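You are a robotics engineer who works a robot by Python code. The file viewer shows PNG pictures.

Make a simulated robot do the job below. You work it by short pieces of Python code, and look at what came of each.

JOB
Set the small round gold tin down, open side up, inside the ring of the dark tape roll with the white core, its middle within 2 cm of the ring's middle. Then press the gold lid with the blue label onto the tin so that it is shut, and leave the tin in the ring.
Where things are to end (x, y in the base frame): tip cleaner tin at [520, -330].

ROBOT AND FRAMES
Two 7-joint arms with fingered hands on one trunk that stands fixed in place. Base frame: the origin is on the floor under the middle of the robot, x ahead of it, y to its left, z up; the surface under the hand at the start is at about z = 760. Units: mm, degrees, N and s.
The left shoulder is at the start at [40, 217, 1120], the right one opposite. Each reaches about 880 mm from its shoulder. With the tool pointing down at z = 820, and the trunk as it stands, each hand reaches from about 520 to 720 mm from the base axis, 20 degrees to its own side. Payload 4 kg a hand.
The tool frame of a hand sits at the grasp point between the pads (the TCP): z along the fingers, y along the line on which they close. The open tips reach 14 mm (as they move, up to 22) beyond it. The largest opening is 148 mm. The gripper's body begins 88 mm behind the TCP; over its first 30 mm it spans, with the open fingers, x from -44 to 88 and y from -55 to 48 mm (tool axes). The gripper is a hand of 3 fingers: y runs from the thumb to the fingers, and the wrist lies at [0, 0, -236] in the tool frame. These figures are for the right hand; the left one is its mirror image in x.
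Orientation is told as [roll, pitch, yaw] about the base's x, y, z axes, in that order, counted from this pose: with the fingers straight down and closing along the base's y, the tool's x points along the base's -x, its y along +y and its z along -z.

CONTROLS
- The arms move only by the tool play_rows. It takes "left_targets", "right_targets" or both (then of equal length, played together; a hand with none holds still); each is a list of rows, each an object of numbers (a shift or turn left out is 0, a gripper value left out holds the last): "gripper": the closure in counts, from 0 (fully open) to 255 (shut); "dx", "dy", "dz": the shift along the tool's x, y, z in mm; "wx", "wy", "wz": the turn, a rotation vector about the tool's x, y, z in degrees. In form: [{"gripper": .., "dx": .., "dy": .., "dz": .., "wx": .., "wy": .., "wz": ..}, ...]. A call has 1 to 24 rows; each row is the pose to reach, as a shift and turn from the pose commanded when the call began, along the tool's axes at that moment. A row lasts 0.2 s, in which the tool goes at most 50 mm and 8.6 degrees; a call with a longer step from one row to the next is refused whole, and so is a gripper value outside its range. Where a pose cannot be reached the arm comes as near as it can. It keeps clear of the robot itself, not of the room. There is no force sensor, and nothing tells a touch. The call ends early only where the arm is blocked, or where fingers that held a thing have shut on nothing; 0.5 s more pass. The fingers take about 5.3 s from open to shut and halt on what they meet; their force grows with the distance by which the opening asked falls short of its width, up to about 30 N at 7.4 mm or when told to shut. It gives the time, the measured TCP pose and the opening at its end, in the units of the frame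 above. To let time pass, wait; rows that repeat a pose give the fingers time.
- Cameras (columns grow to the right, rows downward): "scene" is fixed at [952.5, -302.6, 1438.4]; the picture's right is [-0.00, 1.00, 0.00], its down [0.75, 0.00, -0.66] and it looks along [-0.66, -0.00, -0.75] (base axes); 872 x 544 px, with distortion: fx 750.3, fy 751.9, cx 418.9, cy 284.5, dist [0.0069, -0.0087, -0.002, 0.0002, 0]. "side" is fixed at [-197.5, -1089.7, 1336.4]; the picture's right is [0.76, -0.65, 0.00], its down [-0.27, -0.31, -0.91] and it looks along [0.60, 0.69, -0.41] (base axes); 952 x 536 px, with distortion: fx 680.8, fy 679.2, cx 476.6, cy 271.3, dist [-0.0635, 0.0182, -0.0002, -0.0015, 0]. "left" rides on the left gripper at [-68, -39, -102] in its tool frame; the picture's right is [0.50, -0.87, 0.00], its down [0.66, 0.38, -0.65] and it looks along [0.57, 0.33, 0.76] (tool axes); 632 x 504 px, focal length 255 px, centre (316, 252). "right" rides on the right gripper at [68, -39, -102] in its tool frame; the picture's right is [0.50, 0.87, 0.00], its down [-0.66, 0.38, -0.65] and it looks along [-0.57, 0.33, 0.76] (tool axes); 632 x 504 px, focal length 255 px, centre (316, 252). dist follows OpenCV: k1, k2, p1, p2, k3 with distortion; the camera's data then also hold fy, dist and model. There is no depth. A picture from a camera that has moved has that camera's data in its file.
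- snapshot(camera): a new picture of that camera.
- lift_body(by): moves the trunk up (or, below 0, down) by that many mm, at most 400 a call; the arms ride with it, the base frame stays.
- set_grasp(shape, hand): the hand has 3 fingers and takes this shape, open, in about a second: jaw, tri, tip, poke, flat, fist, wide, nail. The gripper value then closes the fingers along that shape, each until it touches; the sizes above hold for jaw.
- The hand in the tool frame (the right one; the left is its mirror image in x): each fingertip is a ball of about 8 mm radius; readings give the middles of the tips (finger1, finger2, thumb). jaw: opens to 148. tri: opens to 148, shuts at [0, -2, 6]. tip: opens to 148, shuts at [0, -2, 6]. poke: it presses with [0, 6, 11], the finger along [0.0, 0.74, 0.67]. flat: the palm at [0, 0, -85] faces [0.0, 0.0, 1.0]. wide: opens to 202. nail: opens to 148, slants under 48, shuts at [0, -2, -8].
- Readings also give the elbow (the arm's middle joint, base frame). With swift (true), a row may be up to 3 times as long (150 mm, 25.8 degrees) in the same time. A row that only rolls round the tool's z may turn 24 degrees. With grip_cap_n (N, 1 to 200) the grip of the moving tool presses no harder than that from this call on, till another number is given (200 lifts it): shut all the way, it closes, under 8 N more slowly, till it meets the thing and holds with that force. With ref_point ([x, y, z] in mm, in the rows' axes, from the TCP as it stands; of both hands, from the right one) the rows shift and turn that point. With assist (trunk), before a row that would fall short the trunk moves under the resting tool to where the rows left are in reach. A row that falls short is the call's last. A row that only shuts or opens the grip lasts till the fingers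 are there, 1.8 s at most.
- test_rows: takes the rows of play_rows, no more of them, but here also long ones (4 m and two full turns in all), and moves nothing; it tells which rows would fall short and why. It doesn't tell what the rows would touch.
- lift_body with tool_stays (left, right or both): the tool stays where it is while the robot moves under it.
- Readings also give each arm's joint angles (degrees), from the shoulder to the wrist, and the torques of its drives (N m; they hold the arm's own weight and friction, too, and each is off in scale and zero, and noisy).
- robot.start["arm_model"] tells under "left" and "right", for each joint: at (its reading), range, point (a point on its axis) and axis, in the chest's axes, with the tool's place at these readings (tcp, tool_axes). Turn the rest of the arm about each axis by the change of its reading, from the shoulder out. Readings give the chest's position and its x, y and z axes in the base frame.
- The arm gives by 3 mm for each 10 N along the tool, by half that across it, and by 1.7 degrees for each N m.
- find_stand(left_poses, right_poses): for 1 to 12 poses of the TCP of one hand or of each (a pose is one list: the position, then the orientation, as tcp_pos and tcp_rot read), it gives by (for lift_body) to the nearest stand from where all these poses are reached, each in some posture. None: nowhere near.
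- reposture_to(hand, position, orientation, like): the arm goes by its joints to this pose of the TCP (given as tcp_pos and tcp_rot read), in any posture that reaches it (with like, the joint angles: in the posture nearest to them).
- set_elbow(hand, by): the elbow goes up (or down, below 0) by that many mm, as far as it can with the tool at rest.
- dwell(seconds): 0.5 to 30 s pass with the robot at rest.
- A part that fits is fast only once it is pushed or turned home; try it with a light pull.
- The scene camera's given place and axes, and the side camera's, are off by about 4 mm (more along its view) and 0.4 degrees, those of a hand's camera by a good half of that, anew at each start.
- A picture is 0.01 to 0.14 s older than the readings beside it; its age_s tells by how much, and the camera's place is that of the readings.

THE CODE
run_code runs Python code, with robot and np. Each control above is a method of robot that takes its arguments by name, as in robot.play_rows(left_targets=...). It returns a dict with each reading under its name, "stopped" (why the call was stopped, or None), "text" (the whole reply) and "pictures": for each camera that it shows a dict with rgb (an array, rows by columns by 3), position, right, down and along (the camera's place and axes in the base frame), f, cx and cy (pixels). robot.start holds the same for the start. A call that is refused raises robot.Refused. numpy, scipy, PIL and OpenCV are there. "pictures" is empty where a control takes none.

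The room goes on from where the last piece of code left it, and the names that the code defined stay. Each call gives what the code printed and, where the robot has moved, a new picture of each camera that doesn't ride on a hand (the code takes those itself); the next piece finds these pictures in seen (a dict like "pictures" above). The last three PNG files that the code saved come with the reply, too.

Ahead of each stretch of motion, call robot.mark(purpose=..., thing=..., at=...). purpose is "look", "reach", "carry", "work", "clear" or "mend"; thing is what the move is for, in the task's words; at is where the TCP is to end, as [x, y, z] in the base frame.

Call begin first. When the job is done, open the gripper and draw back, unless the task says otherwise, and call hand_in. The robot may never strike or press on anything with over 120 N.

Request:
begin()

```text
The code runs in /workdir/runs/start0.
time: 0.0
left_tcp_pos: [444.3, -88.2, 964.0]
left_tcp_rot: [0.2, 0.2, 0.0]
left_finger_gap: 147.8
left_shape: jaw
left_fingertips: [[-71.1, 40.9, 5.7], [71.2, 40.7, 5.9], [0.0, -82.3, 6.5]]
left_joint angles: [101.4, 0.8, -89.6, 88.1, -114.7, 110.7, -38.4]
left_joint torques: [12.6, 0.0, 7.24, -0.78, 0.07, 0.03, -0.24]
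left_elbow: [396.9, 190.4, 1192.9]
right_tcp_pos: [368.0, -509.4, 1054.3]
right_tcp_rot: [0.1, 0.0, 0.0]
right_finger_gap: 147.6
right_shape: jaw
right_fingertips: [[71.4, 40.7, 6.1], [-71.2, 41.3, 6.4], [0.1, -82.8, 6.4]]
right_joint angles: [-5.6, 115.9, 10.5, 99.6, -98.8, 108.7, 68.4]
right_joint torques: [11.39, 12.52, 4.1, -0.89, 0.18, -0.15, -0.01]
right_elbow: [83.7, -543.4, 1281.0]
trunk travel left (down, up): [-290.0, 216.0]
chest position: [4.6, -1.6, 1118.7]
chest axes: [[1.0, 0.0002, -0.0038], [-0.0002, 1.0, 0.0025], [0.0038, -0.0025, 1.0]]
at 0 s; pictures: scene, side
```

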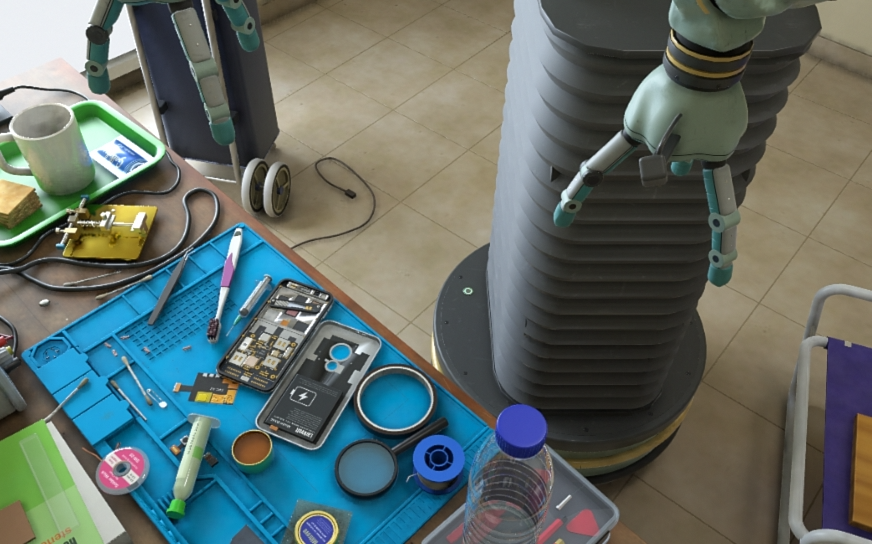

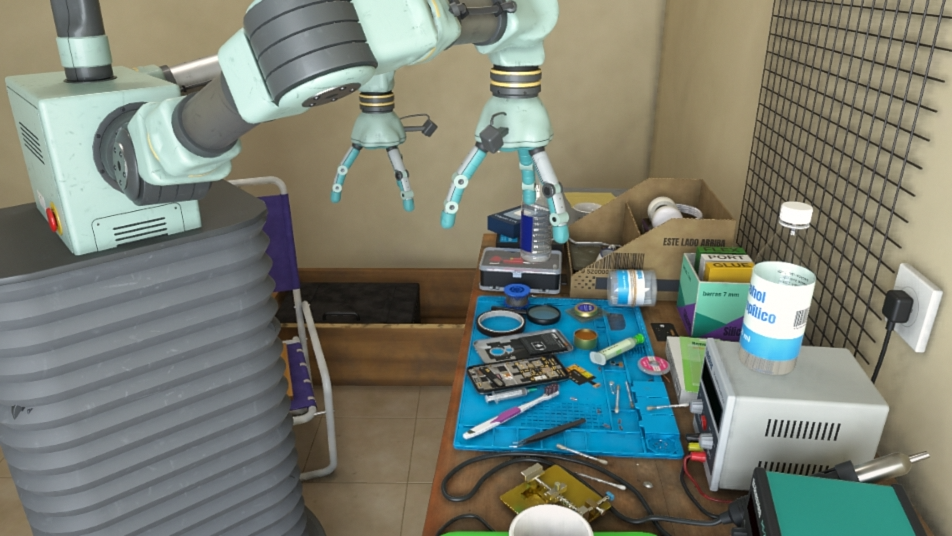

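```python
from PIL import Image
import cv2, json
S=robot.start
print(S.keys())
for k,v in S['pictures'].items():
    print(k,{a:(b if a!='rgb' else b.shape) for a,b in v.items()})
print(S['arm_model'])
def crop(p,box,sc,name):
    im=Image.fromarray(np.asarray(p['rgb']).astype(np.uint8)).crop(box)
    im=im.resize((im.width*sc,im.height*sc),Image.BICUBIC); im.save(name)
P=S['pictures']
crop(P['scene'],(210,340,490,544),4,'a.png')
crop(P['side'],(460,240,700,400),5,'b.png')
```

```text
dict_keys(['stopped', 'text', 'time', 'left_tcp_pos', 'left_tcp_rot', 'left_finger_gap', 'left_shape', 'left_fingertips', 'left_joint angles', 'left_joint torques', 'left_elbow', 'right_tcp_pos', 'right_tcp_rot', 'right_finger_gap', 'right_shape', 'right_fingertips', 'right_joint angles', 'right_joint torques', 'right_elbow', 'trunk travel left (down, up)', 'chest position', 'chest axes', 'pictures', 'arm_model'])
scene {'position': array([ 952.5, -302.6, 1438.4]), 'right': array([-0.0031,  1.    ,  0.    ]), 'down': array([ 0.7489,  0.0023, -0.6627]), 'along': array([-0.6627, -0.002 , -0.7489]), 'f': 750.3, 'cx': 418.9, 'cy': 284.5, 'fy': 751.9, 'dist': array([ 0.0069, -0.0087, -0.002 ,  0.0002,  0.    ]), 'model': 'radial', 'age_s': 0.069, 'rgb': (544, 872, 3)}
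right {'position': array([ 298.4, -547.3, 1156.9]), 'right': array([-0.4998,  0.8661,  0.0021]), 'down': array([0.655 , 0.3763, 0.6552]), 'along': array([ 0.5668,  0.3289, -0.7555]), 'f': 254.7, 'cx': 316.0, 'cy': 252.0, 'age_s': 0.047, 'rgb': (504, 632, 3)}
left {'position': array([ 513.9, -126.2, 1065.8]), 'right': array([-0.4985, -0.867 , -0.0011]), 'down': array([-0.6564,  0.3765,  0.6536]), 'along': array([-0.5663,  0.3265, -0.7568]), 'f': 254.7, 'cx': 316.0, 'cy': 252.0, 'age_s': 0.052, 'rgb': (504, 632, 3)}
side {'position': array([ -197.5, -1089.7,  1336.4]), 'right': array([ 0.7576, -0.6527,  0.    ]), 'down': array([-0.2658, -0.3085, -0.9133]), 'along': array([ 0.5962,  0.6919, -0.4072]), 'f': 680.8, 'cx': 476.6, 'cy': 271.3, 'fy': 679.2, 'dist': array([-0.0635,  0.0182, -0.0002, -0.0015,  0.    ]), 'model': 'radial', 'age_s': 0.109, 'rgb': (536, 952, 3)}
{'left': {'at': [101.36, 0.75, -89.56, 88.13, -114.72, 110.71, -38.37], 'range': [[-66.0, 170.0], [-23.0, 147.0], [-147.0, 147.0], [2.0, 144.0], [-164.0, 164.0], [-164.0, 164.0], [-172.0, 172.0]], 'point': [[35.8, 149.2, 0.6], [35.8, 219.3, 0.4], [143.1, 220.8, 22.4], [393.9, 194.2, 74.1], [427.1, 106.8, 81.8], [435.3, -81.9, 85.4], [435.7, -82.1, 30.4]], 'axis': [[0.0, -1.0, 0.0025], [-0.2007, 0.0024, 0.9796], [-0.9796, -0.0136, -0.2007], [0.2008, -0.0101, -0.9796], [-0.0432, 0.9989, -0.0191], [0.6755, 0.5396, 0.5026], [-0.0066, 0.0039, 1.0]], 'slides': [False, False, False, False, False, False, False], 'tcp': [436.9, -82.8, -150.2], 'tool_axes': [[-1.0, -0.0003, -0.0066], [-0.0002, 1.0, -0.0039], [0.0066, -0.0039, -1.0]]}, 'right': {'at': [-5.62, 115.95, 10.53, 99.64, -98.85, 108.72, 68.37], 'range': [[-66.0, 170.0], [-23.0, 147.0], [-147.0, 147.0], [2.0, 144.0], [-164.0, 164.0], [-164.0, 164.0], [-172.0, 172.0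]], 'point': [[35.7, -143.7, 1.3], [35.7, -213.8, 1.5], [40.3, -312.2, 49.5], [80.7, -539.4, 163.5], [173.4, -545.3, 176.5], [357.3, -501.9, 175.8], [357.7, -502.1, 120.9]], 'axis': [[0.0, -1.0, 0.0025], [-0.9956, 0.0002, 0.0942], [0.0412, -0.8981, 0.4378], [-0.0986, 0.4324, 0.8963], [0.9733, 0.2293, -0.0036], [0.3228, 0.8032, -0.5006], [0.0068, -0.0033, -1.0]], 'slides': [False, False, False, False, False, False, False], 'tcp': [358.9, -502.7, -59.8], 'tool_axes': [[-1.0, 0.0002, -0.0068], [0.0003, 1.0, -0.0033], [0.0068, -0.0033, -1.0]]}}
at 0 s; pictures: a.png, b.png
```

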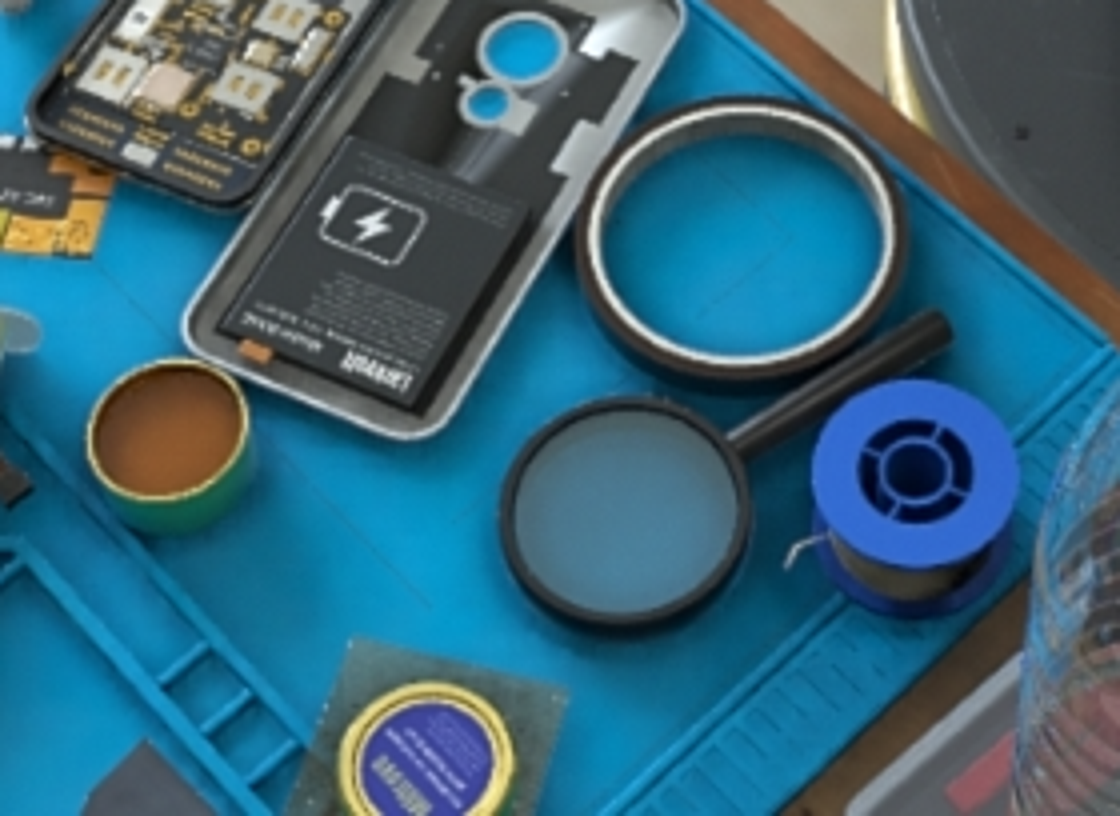

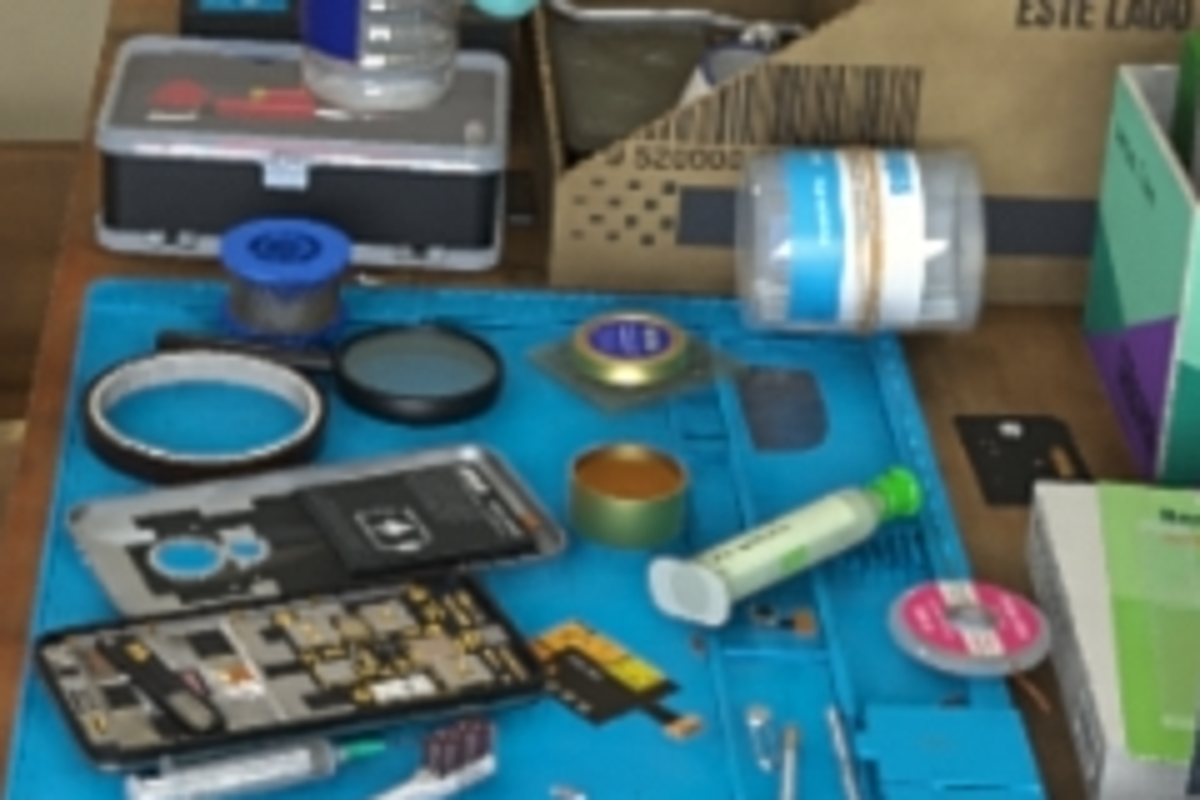

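```python
def Kd(p):
    K=np.array([[p['f'],0,p['cx']],[0,p.get('fy',p['f']),p['cy']],[0,0,1.]])
    return K,np.array(p.get('dist',np.zeros(5)),float)
def Rm(p): return np.array([p['right'],p['down'],p['along']],float)
def ray(p,uv):
    K,d=Kd(p)
    n=cv2.undistortPoints(np.array([[uv]],float),K,d)[0,0]
    r=Rm(p).T@np.array([n[0],n[1],1]); return r/np.linalg.norm(r)
def onz(p,uv,z):
    r=ray(p,uv); o=np.array(p['position']); return o+r*(z-o[2])/r[2]
def proj(p,X):
    X=np.atleast_2d(np.array(X,float)); K,d=Kd(p)
    c=(X-np.array(p['position']))@Rm(p).T
    return cv2.projectPoints(c,np.zeros(3),np.zeros(3),K,d)[0][:,0]
def tri(obs):
    A=np.zeros((3,3));b=np.zeros(3)
    for p,uv in obs:
        r=ray(p,uv);M=np.eye(3)-np.outer(r,r);A+=M;b+=M@np.array(p['position'])
    X=np.linalg.solve(A,b)
    return X,[np.round(proj(p,X)[0]-uv,1) for p,uv in obs]
sc,sd=P['scene'],P['side']
def A(x,y): return (210+(x+.5)/4-.5,340+(y+.5)/4-.5)
def B(x,y): return (460+(x+.5)/5-.5,240+(y+.5)/5-.5)
print('tin',tri([(sc,A(168,430)),(sd,B(630,472))]))
print('lid',tri([(sc,A(428,762)),(sd,B(630,337))]))
print('ring',tri([(sc,A(743,235)),(sd,B(205,406))]))
print('spool',tri([(sc,A(916,470)),(sd,B(287,243))]))
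print('mag',tri([(sc,A(626,510)),(sd,B(418,362))]))
print('cap',tri([(sc,(521,424)),(sd,(537,185))]))
crop(P['right'],(0,0,632,504),2,'a.png');crop(P['left'],(0,0,632,504),2,'b.png')
```

```text
tin (array([ 583.49610373, -464.7734205 ,  783.39636068]), [array([ 3.1, -1.9]), array([2.1, 0.4])])
lid (array([ 665.43777775, -393.98442238,  778.92163839]), [array([ 3.1, -2.2]), array([1.9, 0.4])])
ring (array([ 520.0174829 , -325.89862   ,  773.49546529]), [array([ 2.5, -2.1]), array([1.9, 0.7])])
spool (array([ 600.36959241, -282.41446038,  795.99221597]), [array([ 2.6, -2.2]), array([1.7, 0.7])])
mag (array([ 599.49780271, -352.24847386,  774.37888081]), [array([ 3. , -2.3]), array([2. , 0.6])])
cap (array([ 677.93799198, -236.20092433,  972.59702029]), [array([-7. ,  6.6]), array([-3.2, -1.8])])
at 0 s; pictures: a.png, b.png
```

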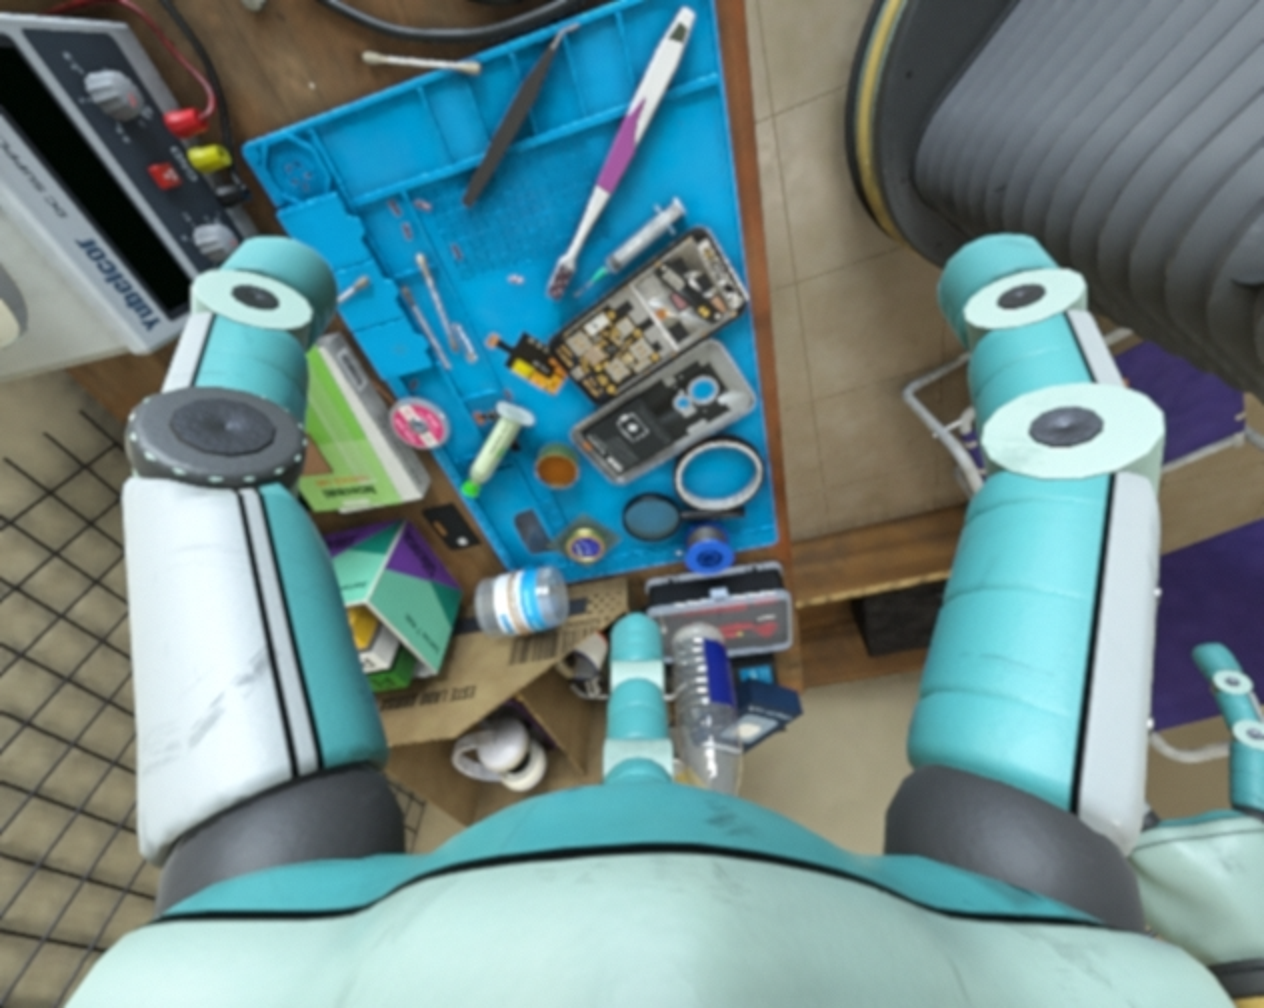

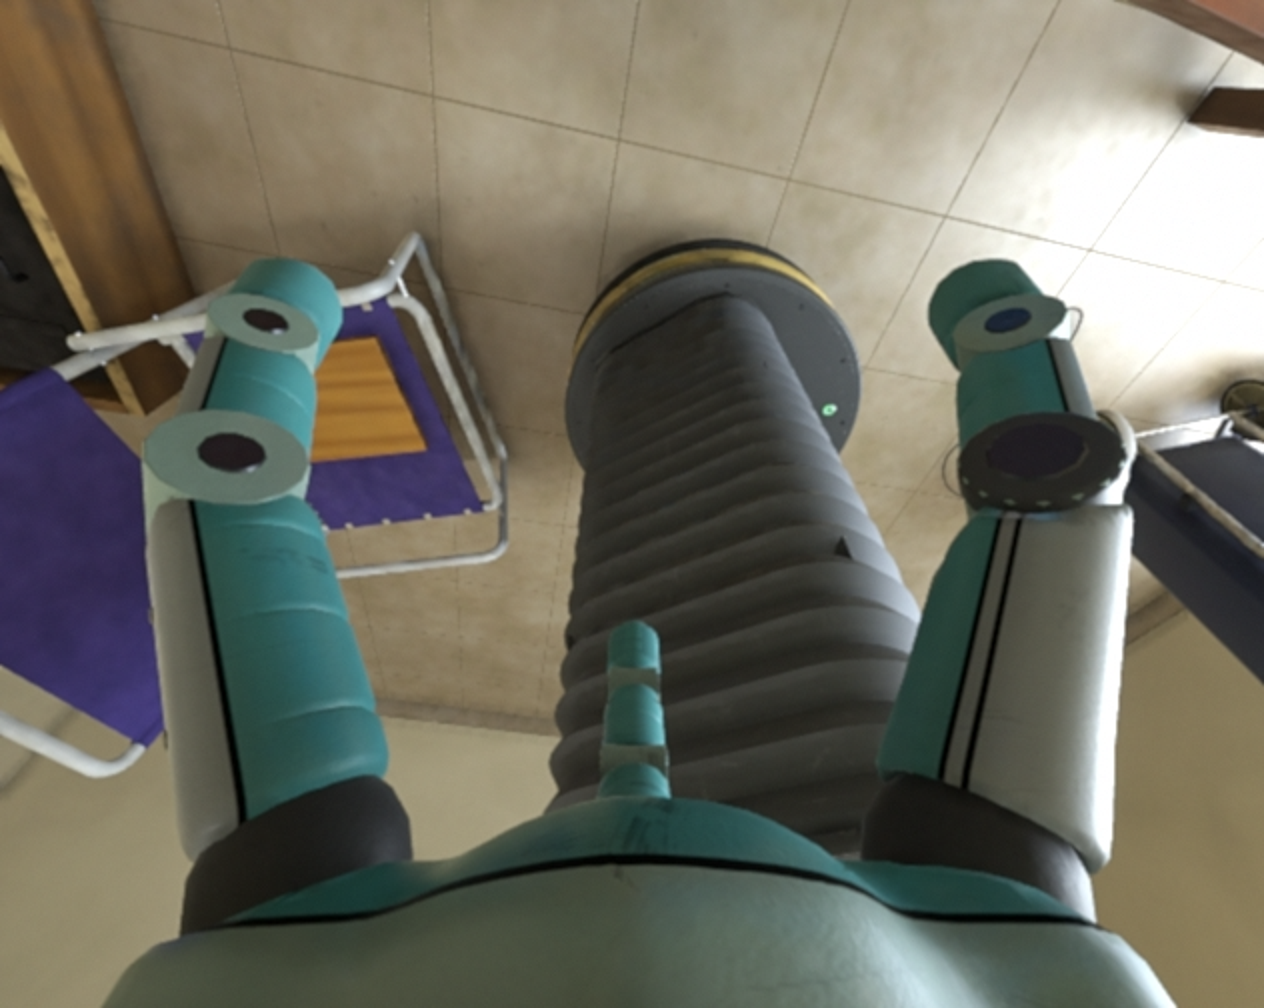

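```python
from scipy.spatial.transform import Rotation as Rot
from PIL import ImageDraw
R0=np.diag([-1.,1,-1])
def Rt(rpy): return Rot.from_euler('xyz',rpy,degrees=True).as_matrix()@R0
def rpy_of(R): return Rot.from_matrix(R@R0).as_euler('xyz',degrees=True)
def tipsW(r,h='right'):
    return np.array(r[h+'_tcp_pos'])+np.array(r[h+'_fingertips'])@Rt(r[h+'_tcp_rot']).T
tiles=[]
for cam in ['scene','side']:
  for h in ['right','left']:
    W=tipsW(S,h); uv=proj(P[cam],W); print(cam,h,np.round(uv,1).tolist())
    for X,(u,v) in zip(W,uv):
        x0,y0=int(u)-20,int(v)-20
        im=Image.fromarray(P[cam]['rgb']).crop((x0,y0,x0+40,y0+40)).resize((320,320),Image.BICUBIC)
        d=ImageDraw.Draw(im); r=8*P[cam]['f']/((X-P[cam]['position'])@P[cam]['along'])*8
        cx,cy=(u-x0+.5)*8,(v-y0+.5)*8
        d.ellipse((cx-r,cy-r,cx+r,cy+r),outline='red'); tiles.append(im)
M=Image.new('RGB',(960,1280))
for i,t in enumerate(tiles): M.paste(t,((i%3)*320,(i//3)*320))
M.save('a.png')
for name,p in [('tin',[583,-465,783]),('lid',[665,-394,778]),('ring',[520,-328,783])]:
    for yaw in [-60,-30,0,30,60]:
        print(name,yaw,robot.find_stand(right_poses=[p+[0,0,yaw]])['text'][:200])
crop(P['scene'],(270,484,370,544),10,'b.png')
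crop(P['side'],(555,290,625,360),14,'c.png')
```

```text
scene right [[249.3, 42.8], [224.4, 134.4], [101.0, 85.3]]
scene left [[716.1, 274.4], [678.8, 167.4], [563.0, 218.1]]
side right [[451.5, 223.1], [532.8, 199.9], [564.7, 237.2]]
side left [[403.2, 184.9], [338.0, 199.9], [410.6, 208.9]]
tin -60 by: -100.0
tin -30 by: -100.0
tin 0 by: -100.0
tin 30 by: -100.0
tin 60 by: -100.0
lid -60 by: None
lid -30 by: None
lid 0 by: None
lid 30 by: None
lid 60 by: None
ring -60 by: 0.0
ring -30 by: 0.0
ring 0 by: 0.0
ring 30 by: 0.0
ring 60 by: 0.0
at 0 s; pictures: scene, side, a.png, b.png, c.png
```

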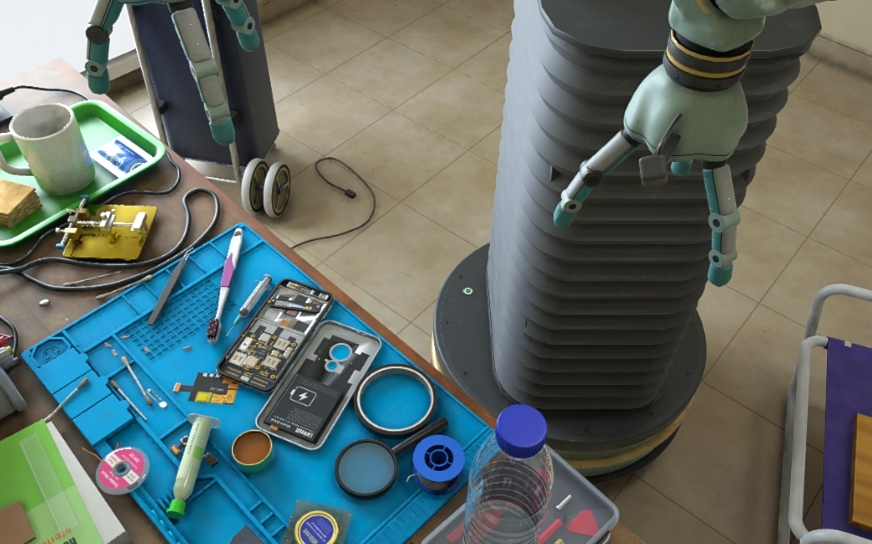

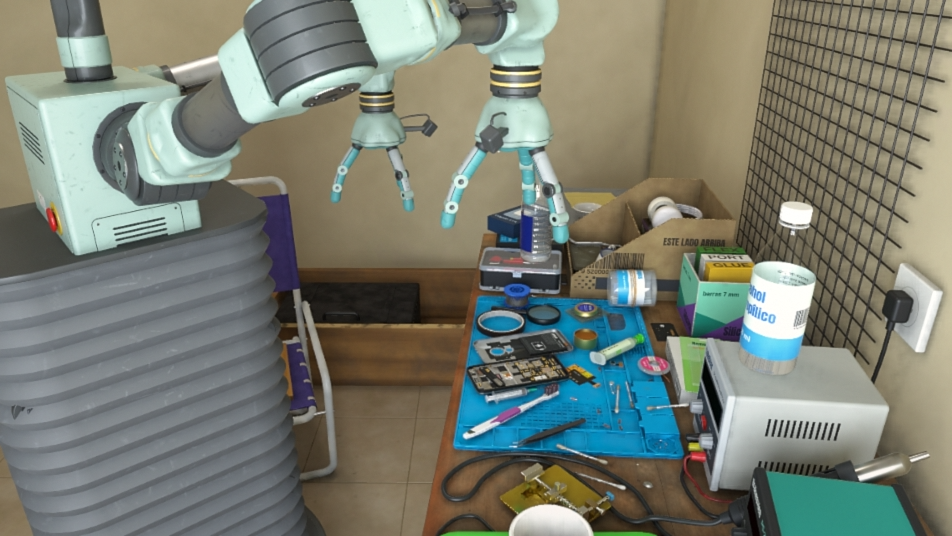

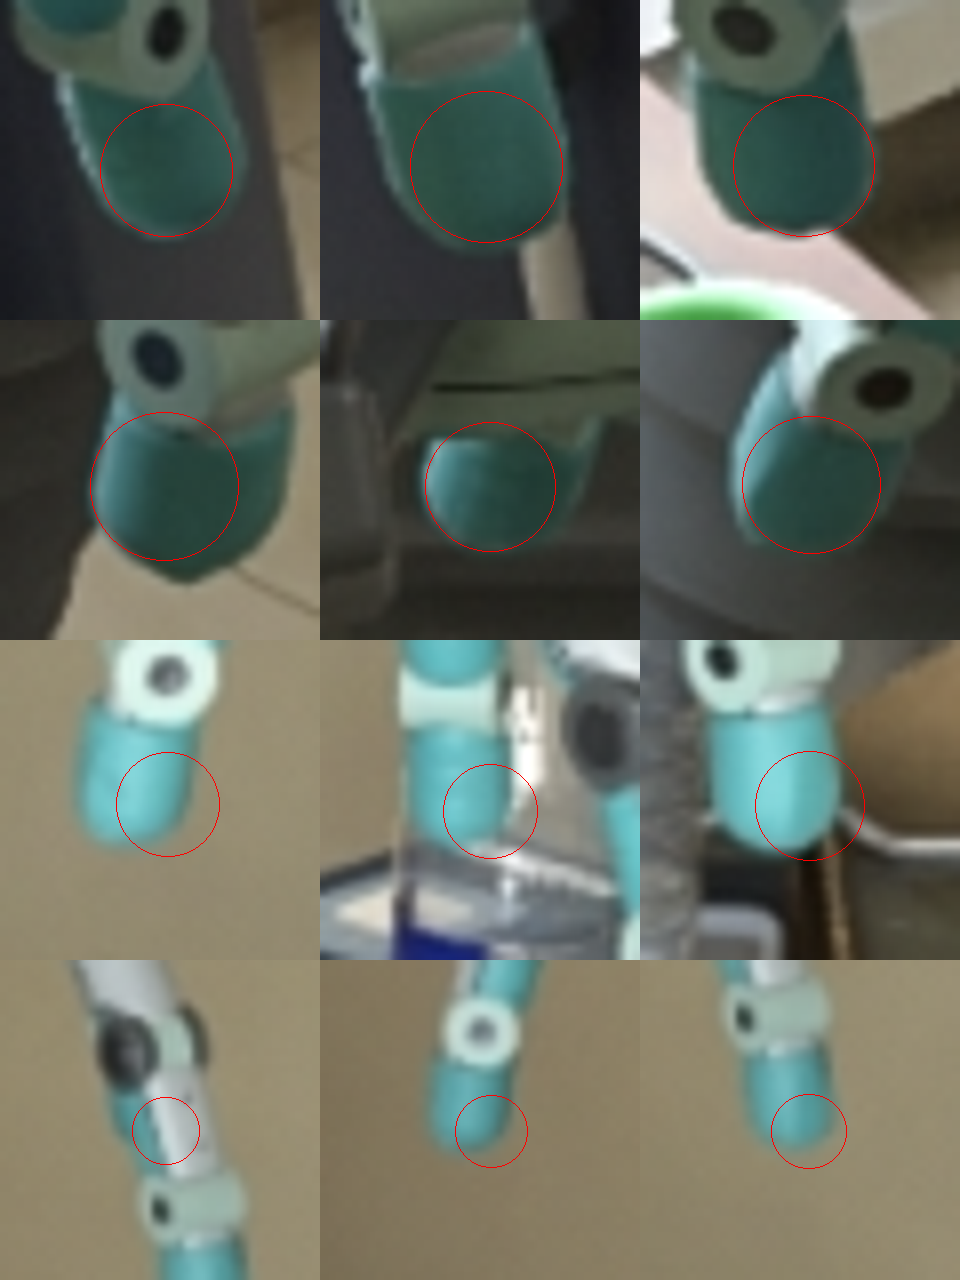

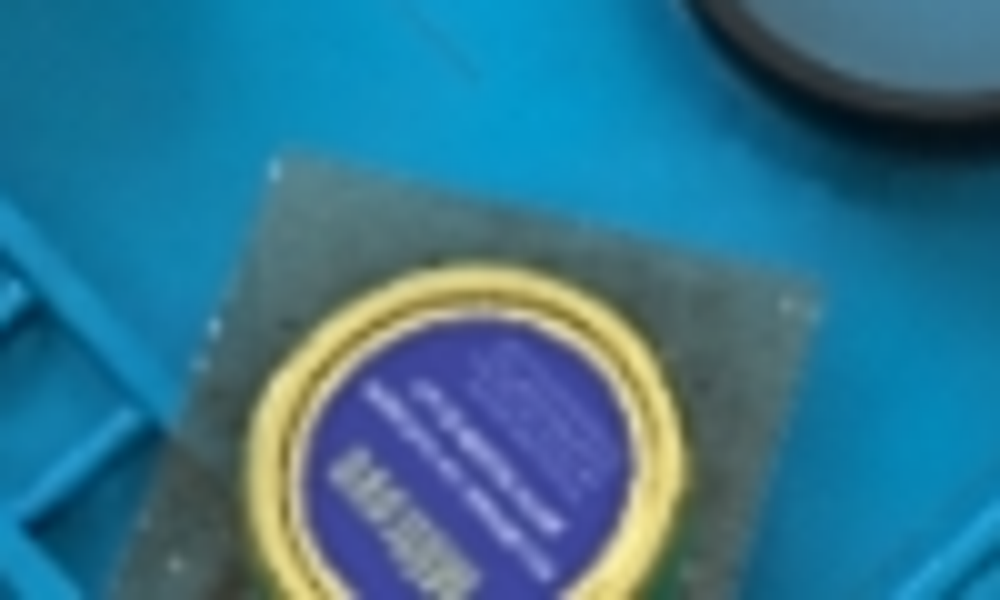

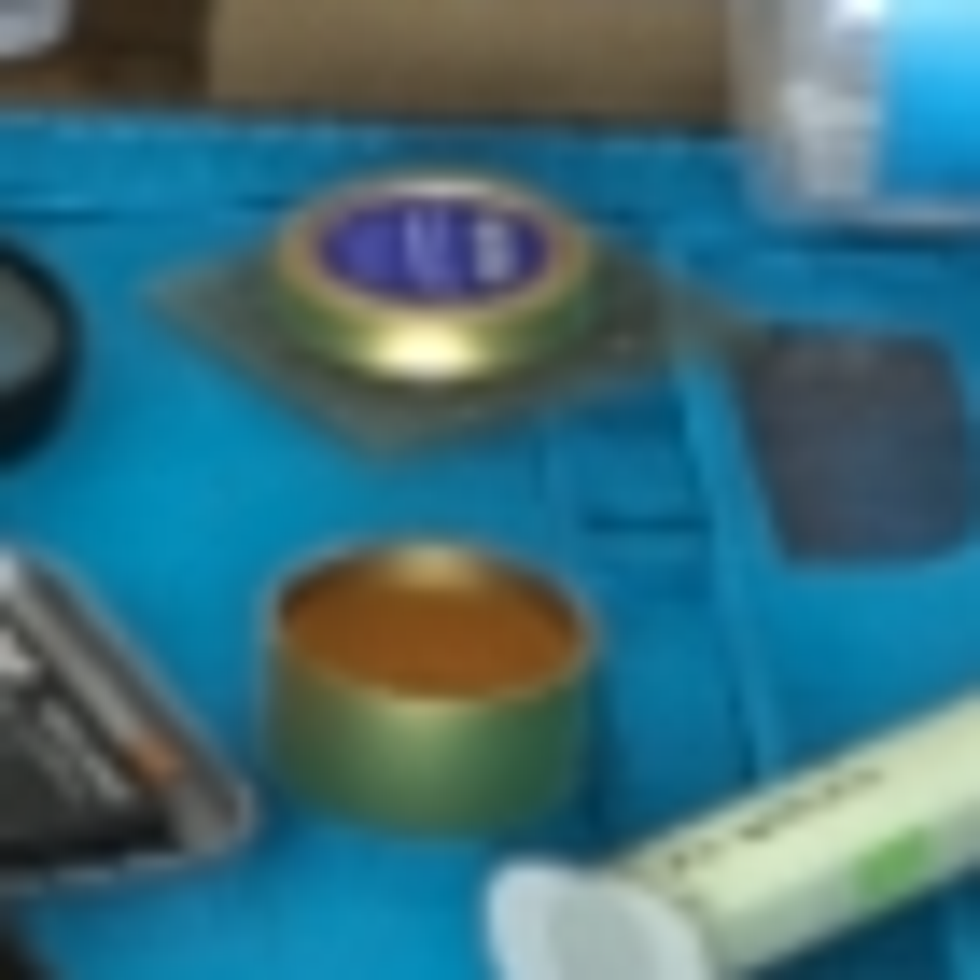

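```python
from scipy.optimize import least_squares
rc=P['right']
crop(rc,(220,170,400,300),7,'a.png')
def ortho(p,z,x0,x1,y0,y1,s,name=None,grid=20):
    xs=np.arange(x0,x1,1/s); ys=np.arange(y0,y1,1/s)
    XX,YY=np.meshgrid(xs,ys,indexing='ij')
    uv=proj(p,np.c_[XX.ravel(),YY.ravel(),np.full(XX.size,z)]).reshape(XX.shape+(2,)).astype(np.float32)
    im=Image.fromarray(cv2.remap(np.asarray(p['rgb']),uv[...,0],uv[...,1],cv2.INTER_CUBIC))
    if grid:
        d=ImageDraw.Draw(im)
        for x in range(int(np.ceil(x0/grid))*grid,int(x1),grid):
            d.text((0,(x-x0)*s),str(x),fill='yellow')
            for y in range(int(np.ceil(y0/grid))*grid,int(y1),grid):
                u,v=(y-y0)*s,(x-x0)*s
                d.line((u-3,v,u+3,v),fill='red');d.line((u,v-3,u,v+3),fill='red')
                d.text((u,0),str(y),fill='yellow')
    if name: im.save(name)
    return im
ortho(sc,765,440,720,-560,-240,3.5,'b.png')
ortho(rc,765,440,760,-560,-240,3.5,'c.png')
```

```text
at 0 s; pictures: a.png, b.png, c.png
```

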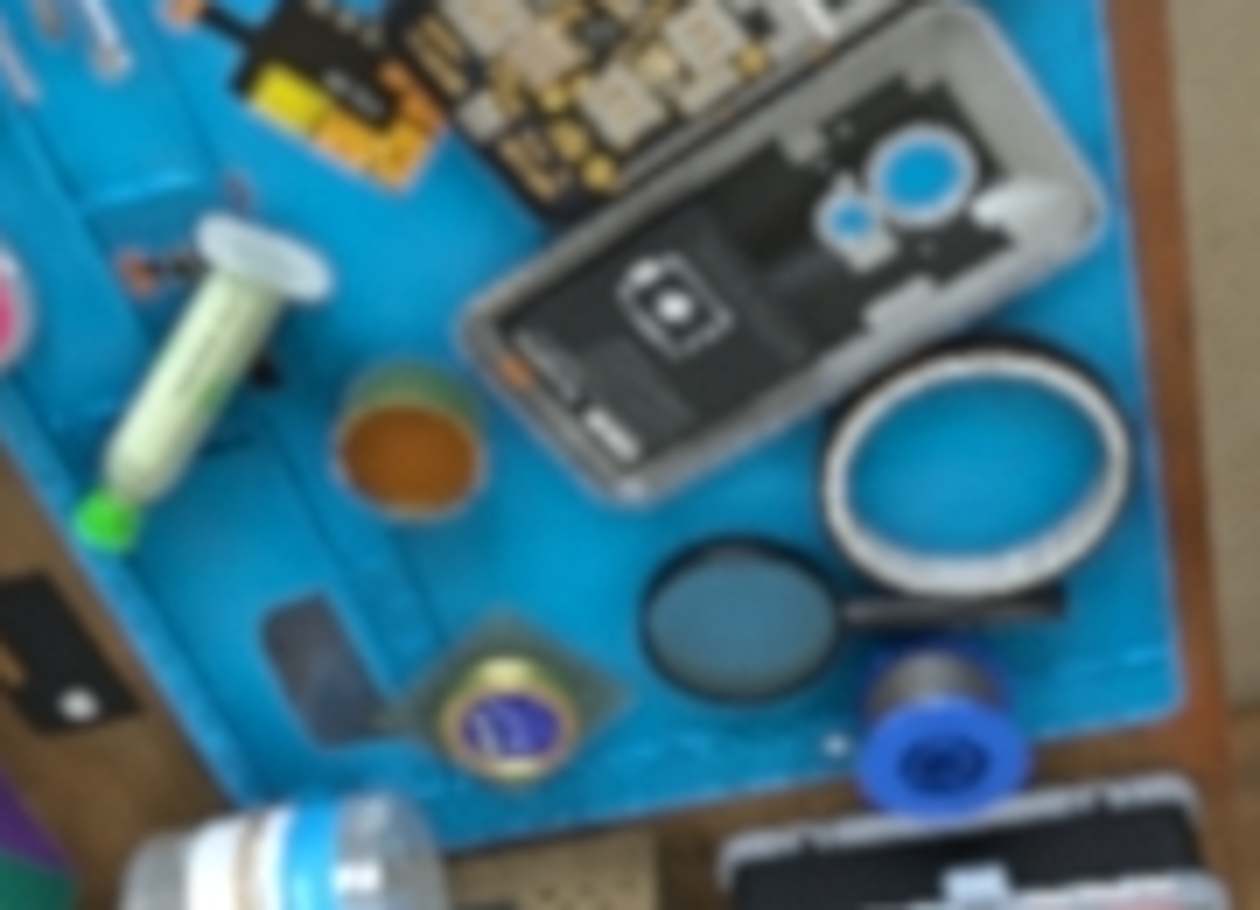

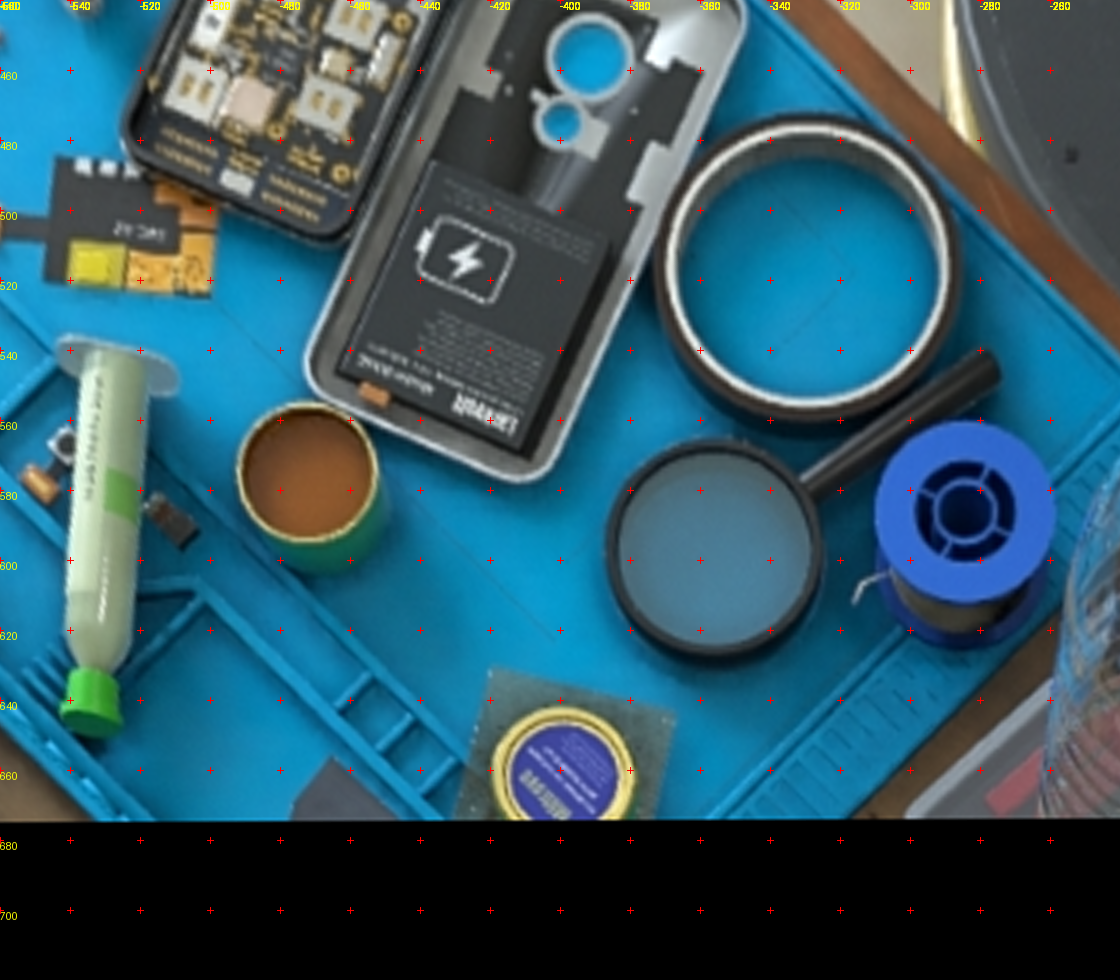

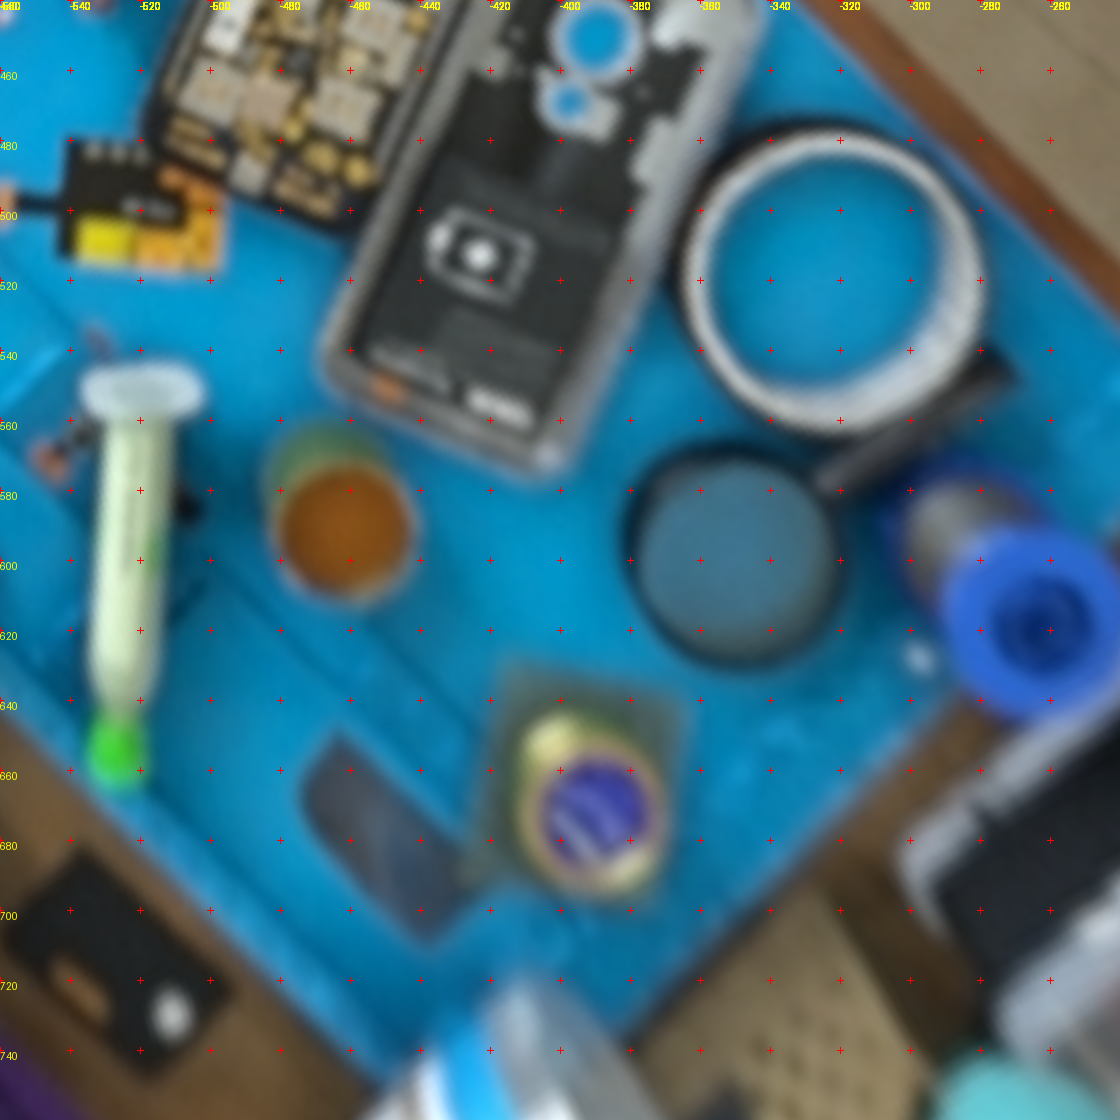

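```python
def C(x,y): return (220+(x+.5)/7-.5,170+(y+.5)/7-.5)
feat={
 'tin':dict(scene=A(168,430),side=(555+431.5/14-.5,290+622.5/14-.5),right=C(410,457)),
 'lid':dict(scene=(270+468.5/10-.5,484+474.5/10-.5),side=(555+434.5/14-.5,290+250.5/14-.5),right=C(512,727)),
 'ring':dict(scene=A(743,235),side=B(205,406),right=C(977,471)),
 'spool':dict(scene=A(916,470),side=B(287,243),right=C(942,760)),
 'mag':dict(scene=A(626,510),side=B(418,362),right=C(740,621)),
 'hole':dict(scene=A(523,48),side=B(187,557),right=C(921,176)),
 'hole2':dict(scene=A(487,104),side=B(242,548),right=C(849,219)),
 'batt':dict(scene=A(374,224),side=B(392,530),right=C(675,308)),
 'st1':dict(scene=(270+28.1-.5,484+14.6-.5),side=(555+388.5/14-.5,290+452.5/14-.5),right=C(502,608)),
 'st2':dict(scene=(270+82.6-.5,484+27.6-.5),side=(555+138.5/14-.5,290+294.5/14-.5),right=C(634,694)),
 'conn':dict(scene=A(255,351),side=B(529,518),right=C(514,371)),
 'flex':dict(scene=A(96,258),side=B(576,620),right=C(402,192)),
}
known={'scene':[],'side':[]}
offs={('scene','right'):[(0,0),(-1.2,0.6),(-2.2,0.2)],('scene','left'):[(2.2,1.0),(0.8,0),(-0.3,0)],
      ('side','right'):[(-4.8,-1.5),(-4.0,-1.3),(-4.2,-1.2)],('side','left'):[None,(-3.3,-2.0),(-2.0,-2.2)]}
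for (cam,h),o in offs.items():
    W=tipsW(S,h);uv=proj(P[cam],W)
    for X,u,d in zip(W,uv,o):
        if d is not None: known[cam].append((X,u+d))
def adj(p,d):
    q=dict(p);R=Rm(p); U,_,Vt=np.linalg.svd(R);R=U@Vt
    q['position']=np.array(p['position'])+R.T@d[:3]
    R2=Rot.from_rotvec(np.radians(d[3:6])).as_matrix()@R
    q['right'],q['down'],q['along']=R2
    return q
names=list(feat);cams=['scene','side','right']
def res(x):
    r=[];D={c:x[6*i:6*i+6] for i,c in enumerate(cams)};Q={c:adj(P[c],D[c]) for c in cams}
    for c in cams:
        k=.6 if c=='right' else 1
        r+=list(D[c]/(k*np.array([3,3,5,.3,.3,.3])))
    X=x[18:].reshape(-1,3)
    for n,Xi in zip(names,X):
        for c,uv in feat[n].items(): r+=list((proj(Q[c],Xi)[0]-uv)/0.4)
    for c in known:
        for Xi,uv in known[c]: r+=list((proj(Q[c],Xi)[0]-uv)/1.0)
    r+=list((X[2,:2]-[520,-330])/3)
    return np.array(r)
x0=np.r_[np.zeros(18),np.concatenate([tri([(P[c],uv) for c,uv in feat[n].items()])[0] for n in names])]
sol=least_squares(res,x0);print(sol.cost,np.round(sol.x[:18].reshape(3,6),2))
CAL={c:sol.x[6*i:6*i+6] for i,c in enumerate(cams)}
cov=np.sqrt(np.diag(np.linalg.inv(sol.jac.T@sol.jac)))
for n,X,s in zip(names,sol.x[18:].reshape(-1,3),cov[18:].reshape(-1,3)): print(n,np.round(X,1),np.round(s,1))
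for lean in [2,3,4,5,6,8]:
    d=np.array([625,-179,0.]);d/=np.linalg.norm(d)
    R=Rot.from_rotvec(np.radians(lean)*np.cross(d,[0,0,1])).as_matrix()@Rt([0,0,0])
    print(lean,np.round(R[:,2],3),robot.find_stand(right_poses=[[665,-396,777]+list(rpy_of(R))])['text'])
```

```text
21.75833166137757 [[-0.51 -0.2   3.24 -0.06 -0.04 -0.06]
 [ 4.57 -0.79  1.11  0.19 -0.02  0.15]
 [-2.31  1.67  0.25  0.16  0.18 -0.12]]
tin [ 583.1 -467.3  782.6] [0.9 0.7 1.1]
lid [ 665.4 -396.9  777.4] [0.9 0.7 1.3]
ring [ 519.8 -328.6  772. ] [0.8 0.6 1.1]
spool [ 600.1 -285.3  794.4] [0.8 0.6 1.1]
mag [ 599.  -355.3  772.7] [0.8 0.6 1.2]
hole [ 455.  -391.1  765.6] [0.9 0.6 1.1]
hole2 [ 473.4 -399.3  765.3] [0.9 0.6 1.1]
batt [ 514.9 -425.7  768.9] [0.9 0.6 1.1]
st1 [ 630.  -419.   769.6] [0.9 0.7 1.2]
st2 [ 642.1 -366.8  767.7] [0.9 0.7 1.3]
conn [ 553.1 -451.9  769.5] [0.9 0.7 1.1]
flex [ 522.7 -498.5  764.6] [0.9 0.7 1.1]
2 [ 0.034 -0.01  -0.999] by: None
3 [ 0.05  -0.014 -0.999] by: None
4 [ 0.067 -0.019 -0.998] by: None
5 [ 0.084 -0.024 -0.996] by: None
6 [ 0.1   -0.029 -0.995] by: None
8 [ 0.134 -0.038 -0.99 ] by: None
at 0 s; pictures: scene, side
```

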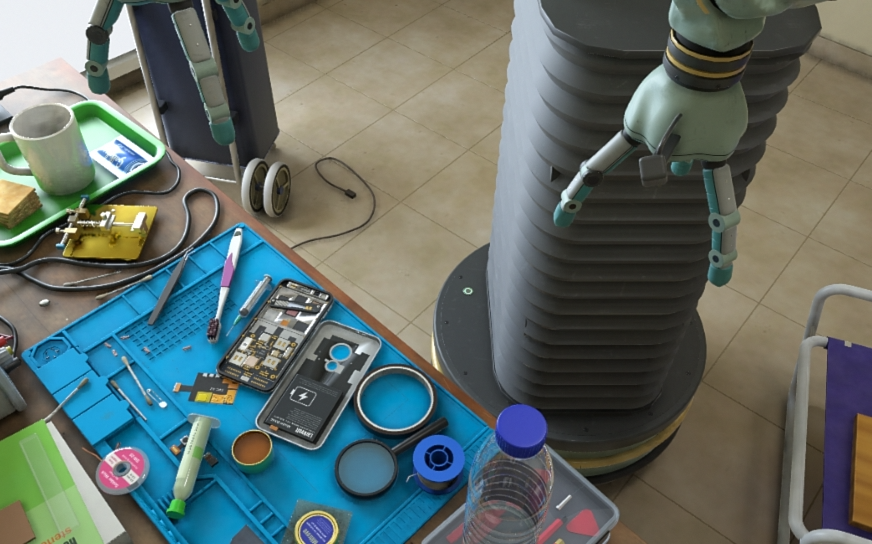

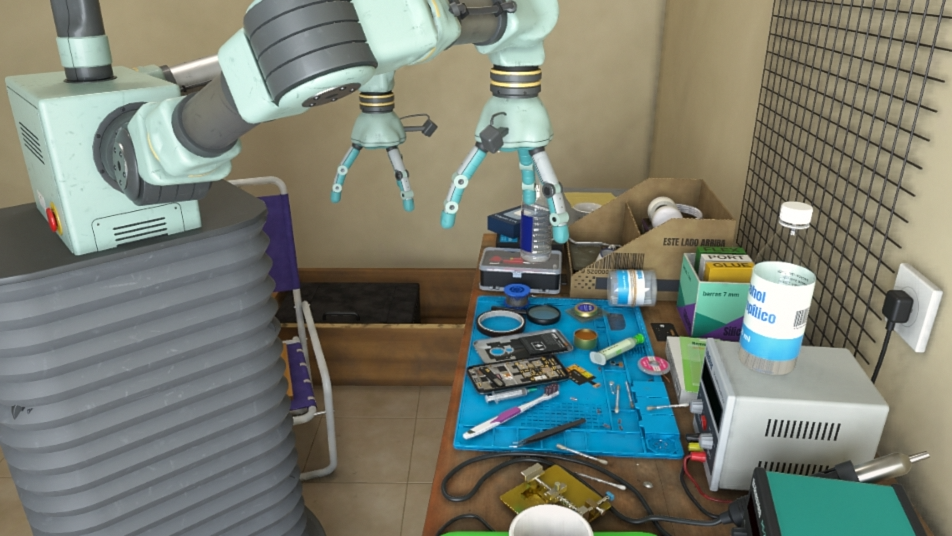

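```python
AM=S['arm_model']['right']
def fk(q,full=False):
    T=np.eye(4);pts=[]
    for i in range(7):
        a=np.array(AM['axis'][i]);a/=np.linalg.norm(a);p=np.array(AM['point'][i])
        pts.append(T[:3,:3]@p+T[:3,3])
        R=Rot.from_rotvec(a*np.radians(q[i]-AM['at'][i])).as_matrix()
        M=np.eye(4);M[:3,:3]=R;M[:3,3]=p-R@p;T=T@M
    pos=T[:3,:3]@np.array(AM['tcp'])+T[:3,3];R=T[:3,:3]@np.array(AM['tool_axes']).T
    return (pos,R,pts) if full else (pos,R)
for e in [2,10,20,30,40,50,60]:
    q=np.array(AM['at']);q[3]=e;p,R,pts=fk(q,True);print(e,np.linalg.norm(pts[5]-pts[1]))
dl=np.array([625,-181,0.]);dl/=np.linalg.norm(dl)
def Rl(lean,yaw,d=dl): return Rot.from_rotvec(np.radians(lean)*np.cross(d,[0,0,1])).as_matrix()@Rt([0,0,yaw])
def row(p0,Ra,p,R,g=None):
    d=Ra.T@(np.array(p,float)-p0);w=np.degrees(Rot.from_matrix(Ra.T@R).as_rotvec())
    r=dict(dx=float(d[0]),dy=float(d[1]),dz=float(d[2]),wx=float(w[0]),wy=float(w[1]),wz=float(w[2]))
    if g is not None:r['gripper']=float(g)
    return r
pc=np.array(S['right_tcp_pos']);Rc=Rt(S['right_tcp_rot'])
for lean in [8,10,12,15,20]:
    print(lean,[robot.find_stand(right_poses=[[665,-397,781]+list(rpy_of(Rl(lean,y)))])['text'] for y in (-45,0,45)])
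for lean in [0,4,6,8,10]:
    print(lean,robot.test_rows(right_targets=[row(pc,Rc,[665,-397,781],Rl(lean,0))])['text'])
print(robot.test_rows(right_targets=[row(pc,Rc,[583,-467,781],Rl(0,0))]))
```

```text
2 643.9433221529866
10 645.8305980098074
20 643.8458937706006
30 637.0514313872625
40 625.5018559227371
50 609.2903551047629
60 588.5484289337368
8 ['by: None', 'by: None', 'by: None']
10 ['by: -100.0', 'by: -100.0', 'by: -100.0']
12 ['by: -100.0', 'by: -100.0', 'by: -100.0']
15 ['by: -100.0', 'by: -100.0', 'by: -100.0']
20 ['by: -100.0', 'by: -100.0', 'by: -100.0']
0 right hand would fall short: row 1 (row 1: joint 1, 2 at its end (1 is at the shoulder); short by 111.0 mm and 0.0 degrees; the last pose is in reach with the trunk moved by -100.0 mm; with assist the robot looks for a place from which the rows are in reach)
right fingertips at the last pose, as now bent (base frame): [[592.0, -354.0, 775.0], [734.0, -354.0, 775.0], [663.0, -477.0, 776.0]]
4 right hand would fall short: row 1 (row 1: joint 1, 2 at its end (1 is at the shoulder); short by 100.0 mm and 1.0 degrees; another posture of the arm reaches the last pose; with assist the robot looks for a place from which the rows are in reach)
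right fingertips at the last pose, as now bent (base frame): [[592.0, -354.0, 770.0], [734.0, -354.0, 779.0], [663.0, -477.0, 777.0]]
6 right hand would fall short: row 1 (row 1: joint 1, 2 at its end (1 is at the shoulder); short by 93.0 mm and 2.0 degrees; another posture of the arm reaches the last pose; with assist the robot looks for a place from which the rows are in reach)
right fingertips at the last pose, as now bent (base frame): [[593.0, -354.0, 767.0], [734.0, -354.0, 781.0], [663.0, -477.0, 778.0]]
8 right hand would fall short: row 1 (row 1: joint 1, 2 at its end (1 is at the shoulder); short by 87.0 mm and 2.0 degrees; another posture of the arm reaches the last pose; with assist the robot looks for a place from which the rows are in reach)
right fingertips at the last pose, as now bent (base frame): [[593.0, -354.0, 764.0], [734.0, -354.0, 783.0], [663.0, -477.0, 779.0]]
10 right hand would fall short: row 1 (row 1: joint 1, 2 at its end (1 is at the shoulder); short by 82.0 mm and 2.0 degrees; another posture of the arm reaches the last pose; with assist the robot looks for a place from which the rows are in reach)
right fingertips at the last pose, as now bent (base frame): [[594.0, -354.0, 762.0], [734.0, -354.0, 785.0], [663.0, -477.0, 780.0]]
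{'stopped': None, 'text': 'right hand would fall short: row 1 (row 1: joint 1, 2 at its end (1 is at the shoulder); short by 44.0 mm and 0.0 degrees; another posture of the arm reaches the last pose; with assist the robot looks for a place from which the rows are in reach)\nright fingertips at the last pose, as now bent (base frame): [[510.0, -424.0, 775.0], [652.0, -424.0, 776.0], [581.0, -547.0, 776.0]]', 'right hand would fall short': 'row 1 (row 1: joint 1, 2 at its end (1 is at the shoulder); short by 44.0 mm and 0.0 degrees; another posture of the arm reaches the last pose; with assist the robot looks for a place from which the rows are in reach)', 'right fingertips at the last pose, as now bent (base frame)': [[510.0, -424.0, 775.0], [652.0, -424.0, 776.0], [581.0, -547.0, 776.0]], 'pictures': {}}
at 0 s; pictures: scene, side
```

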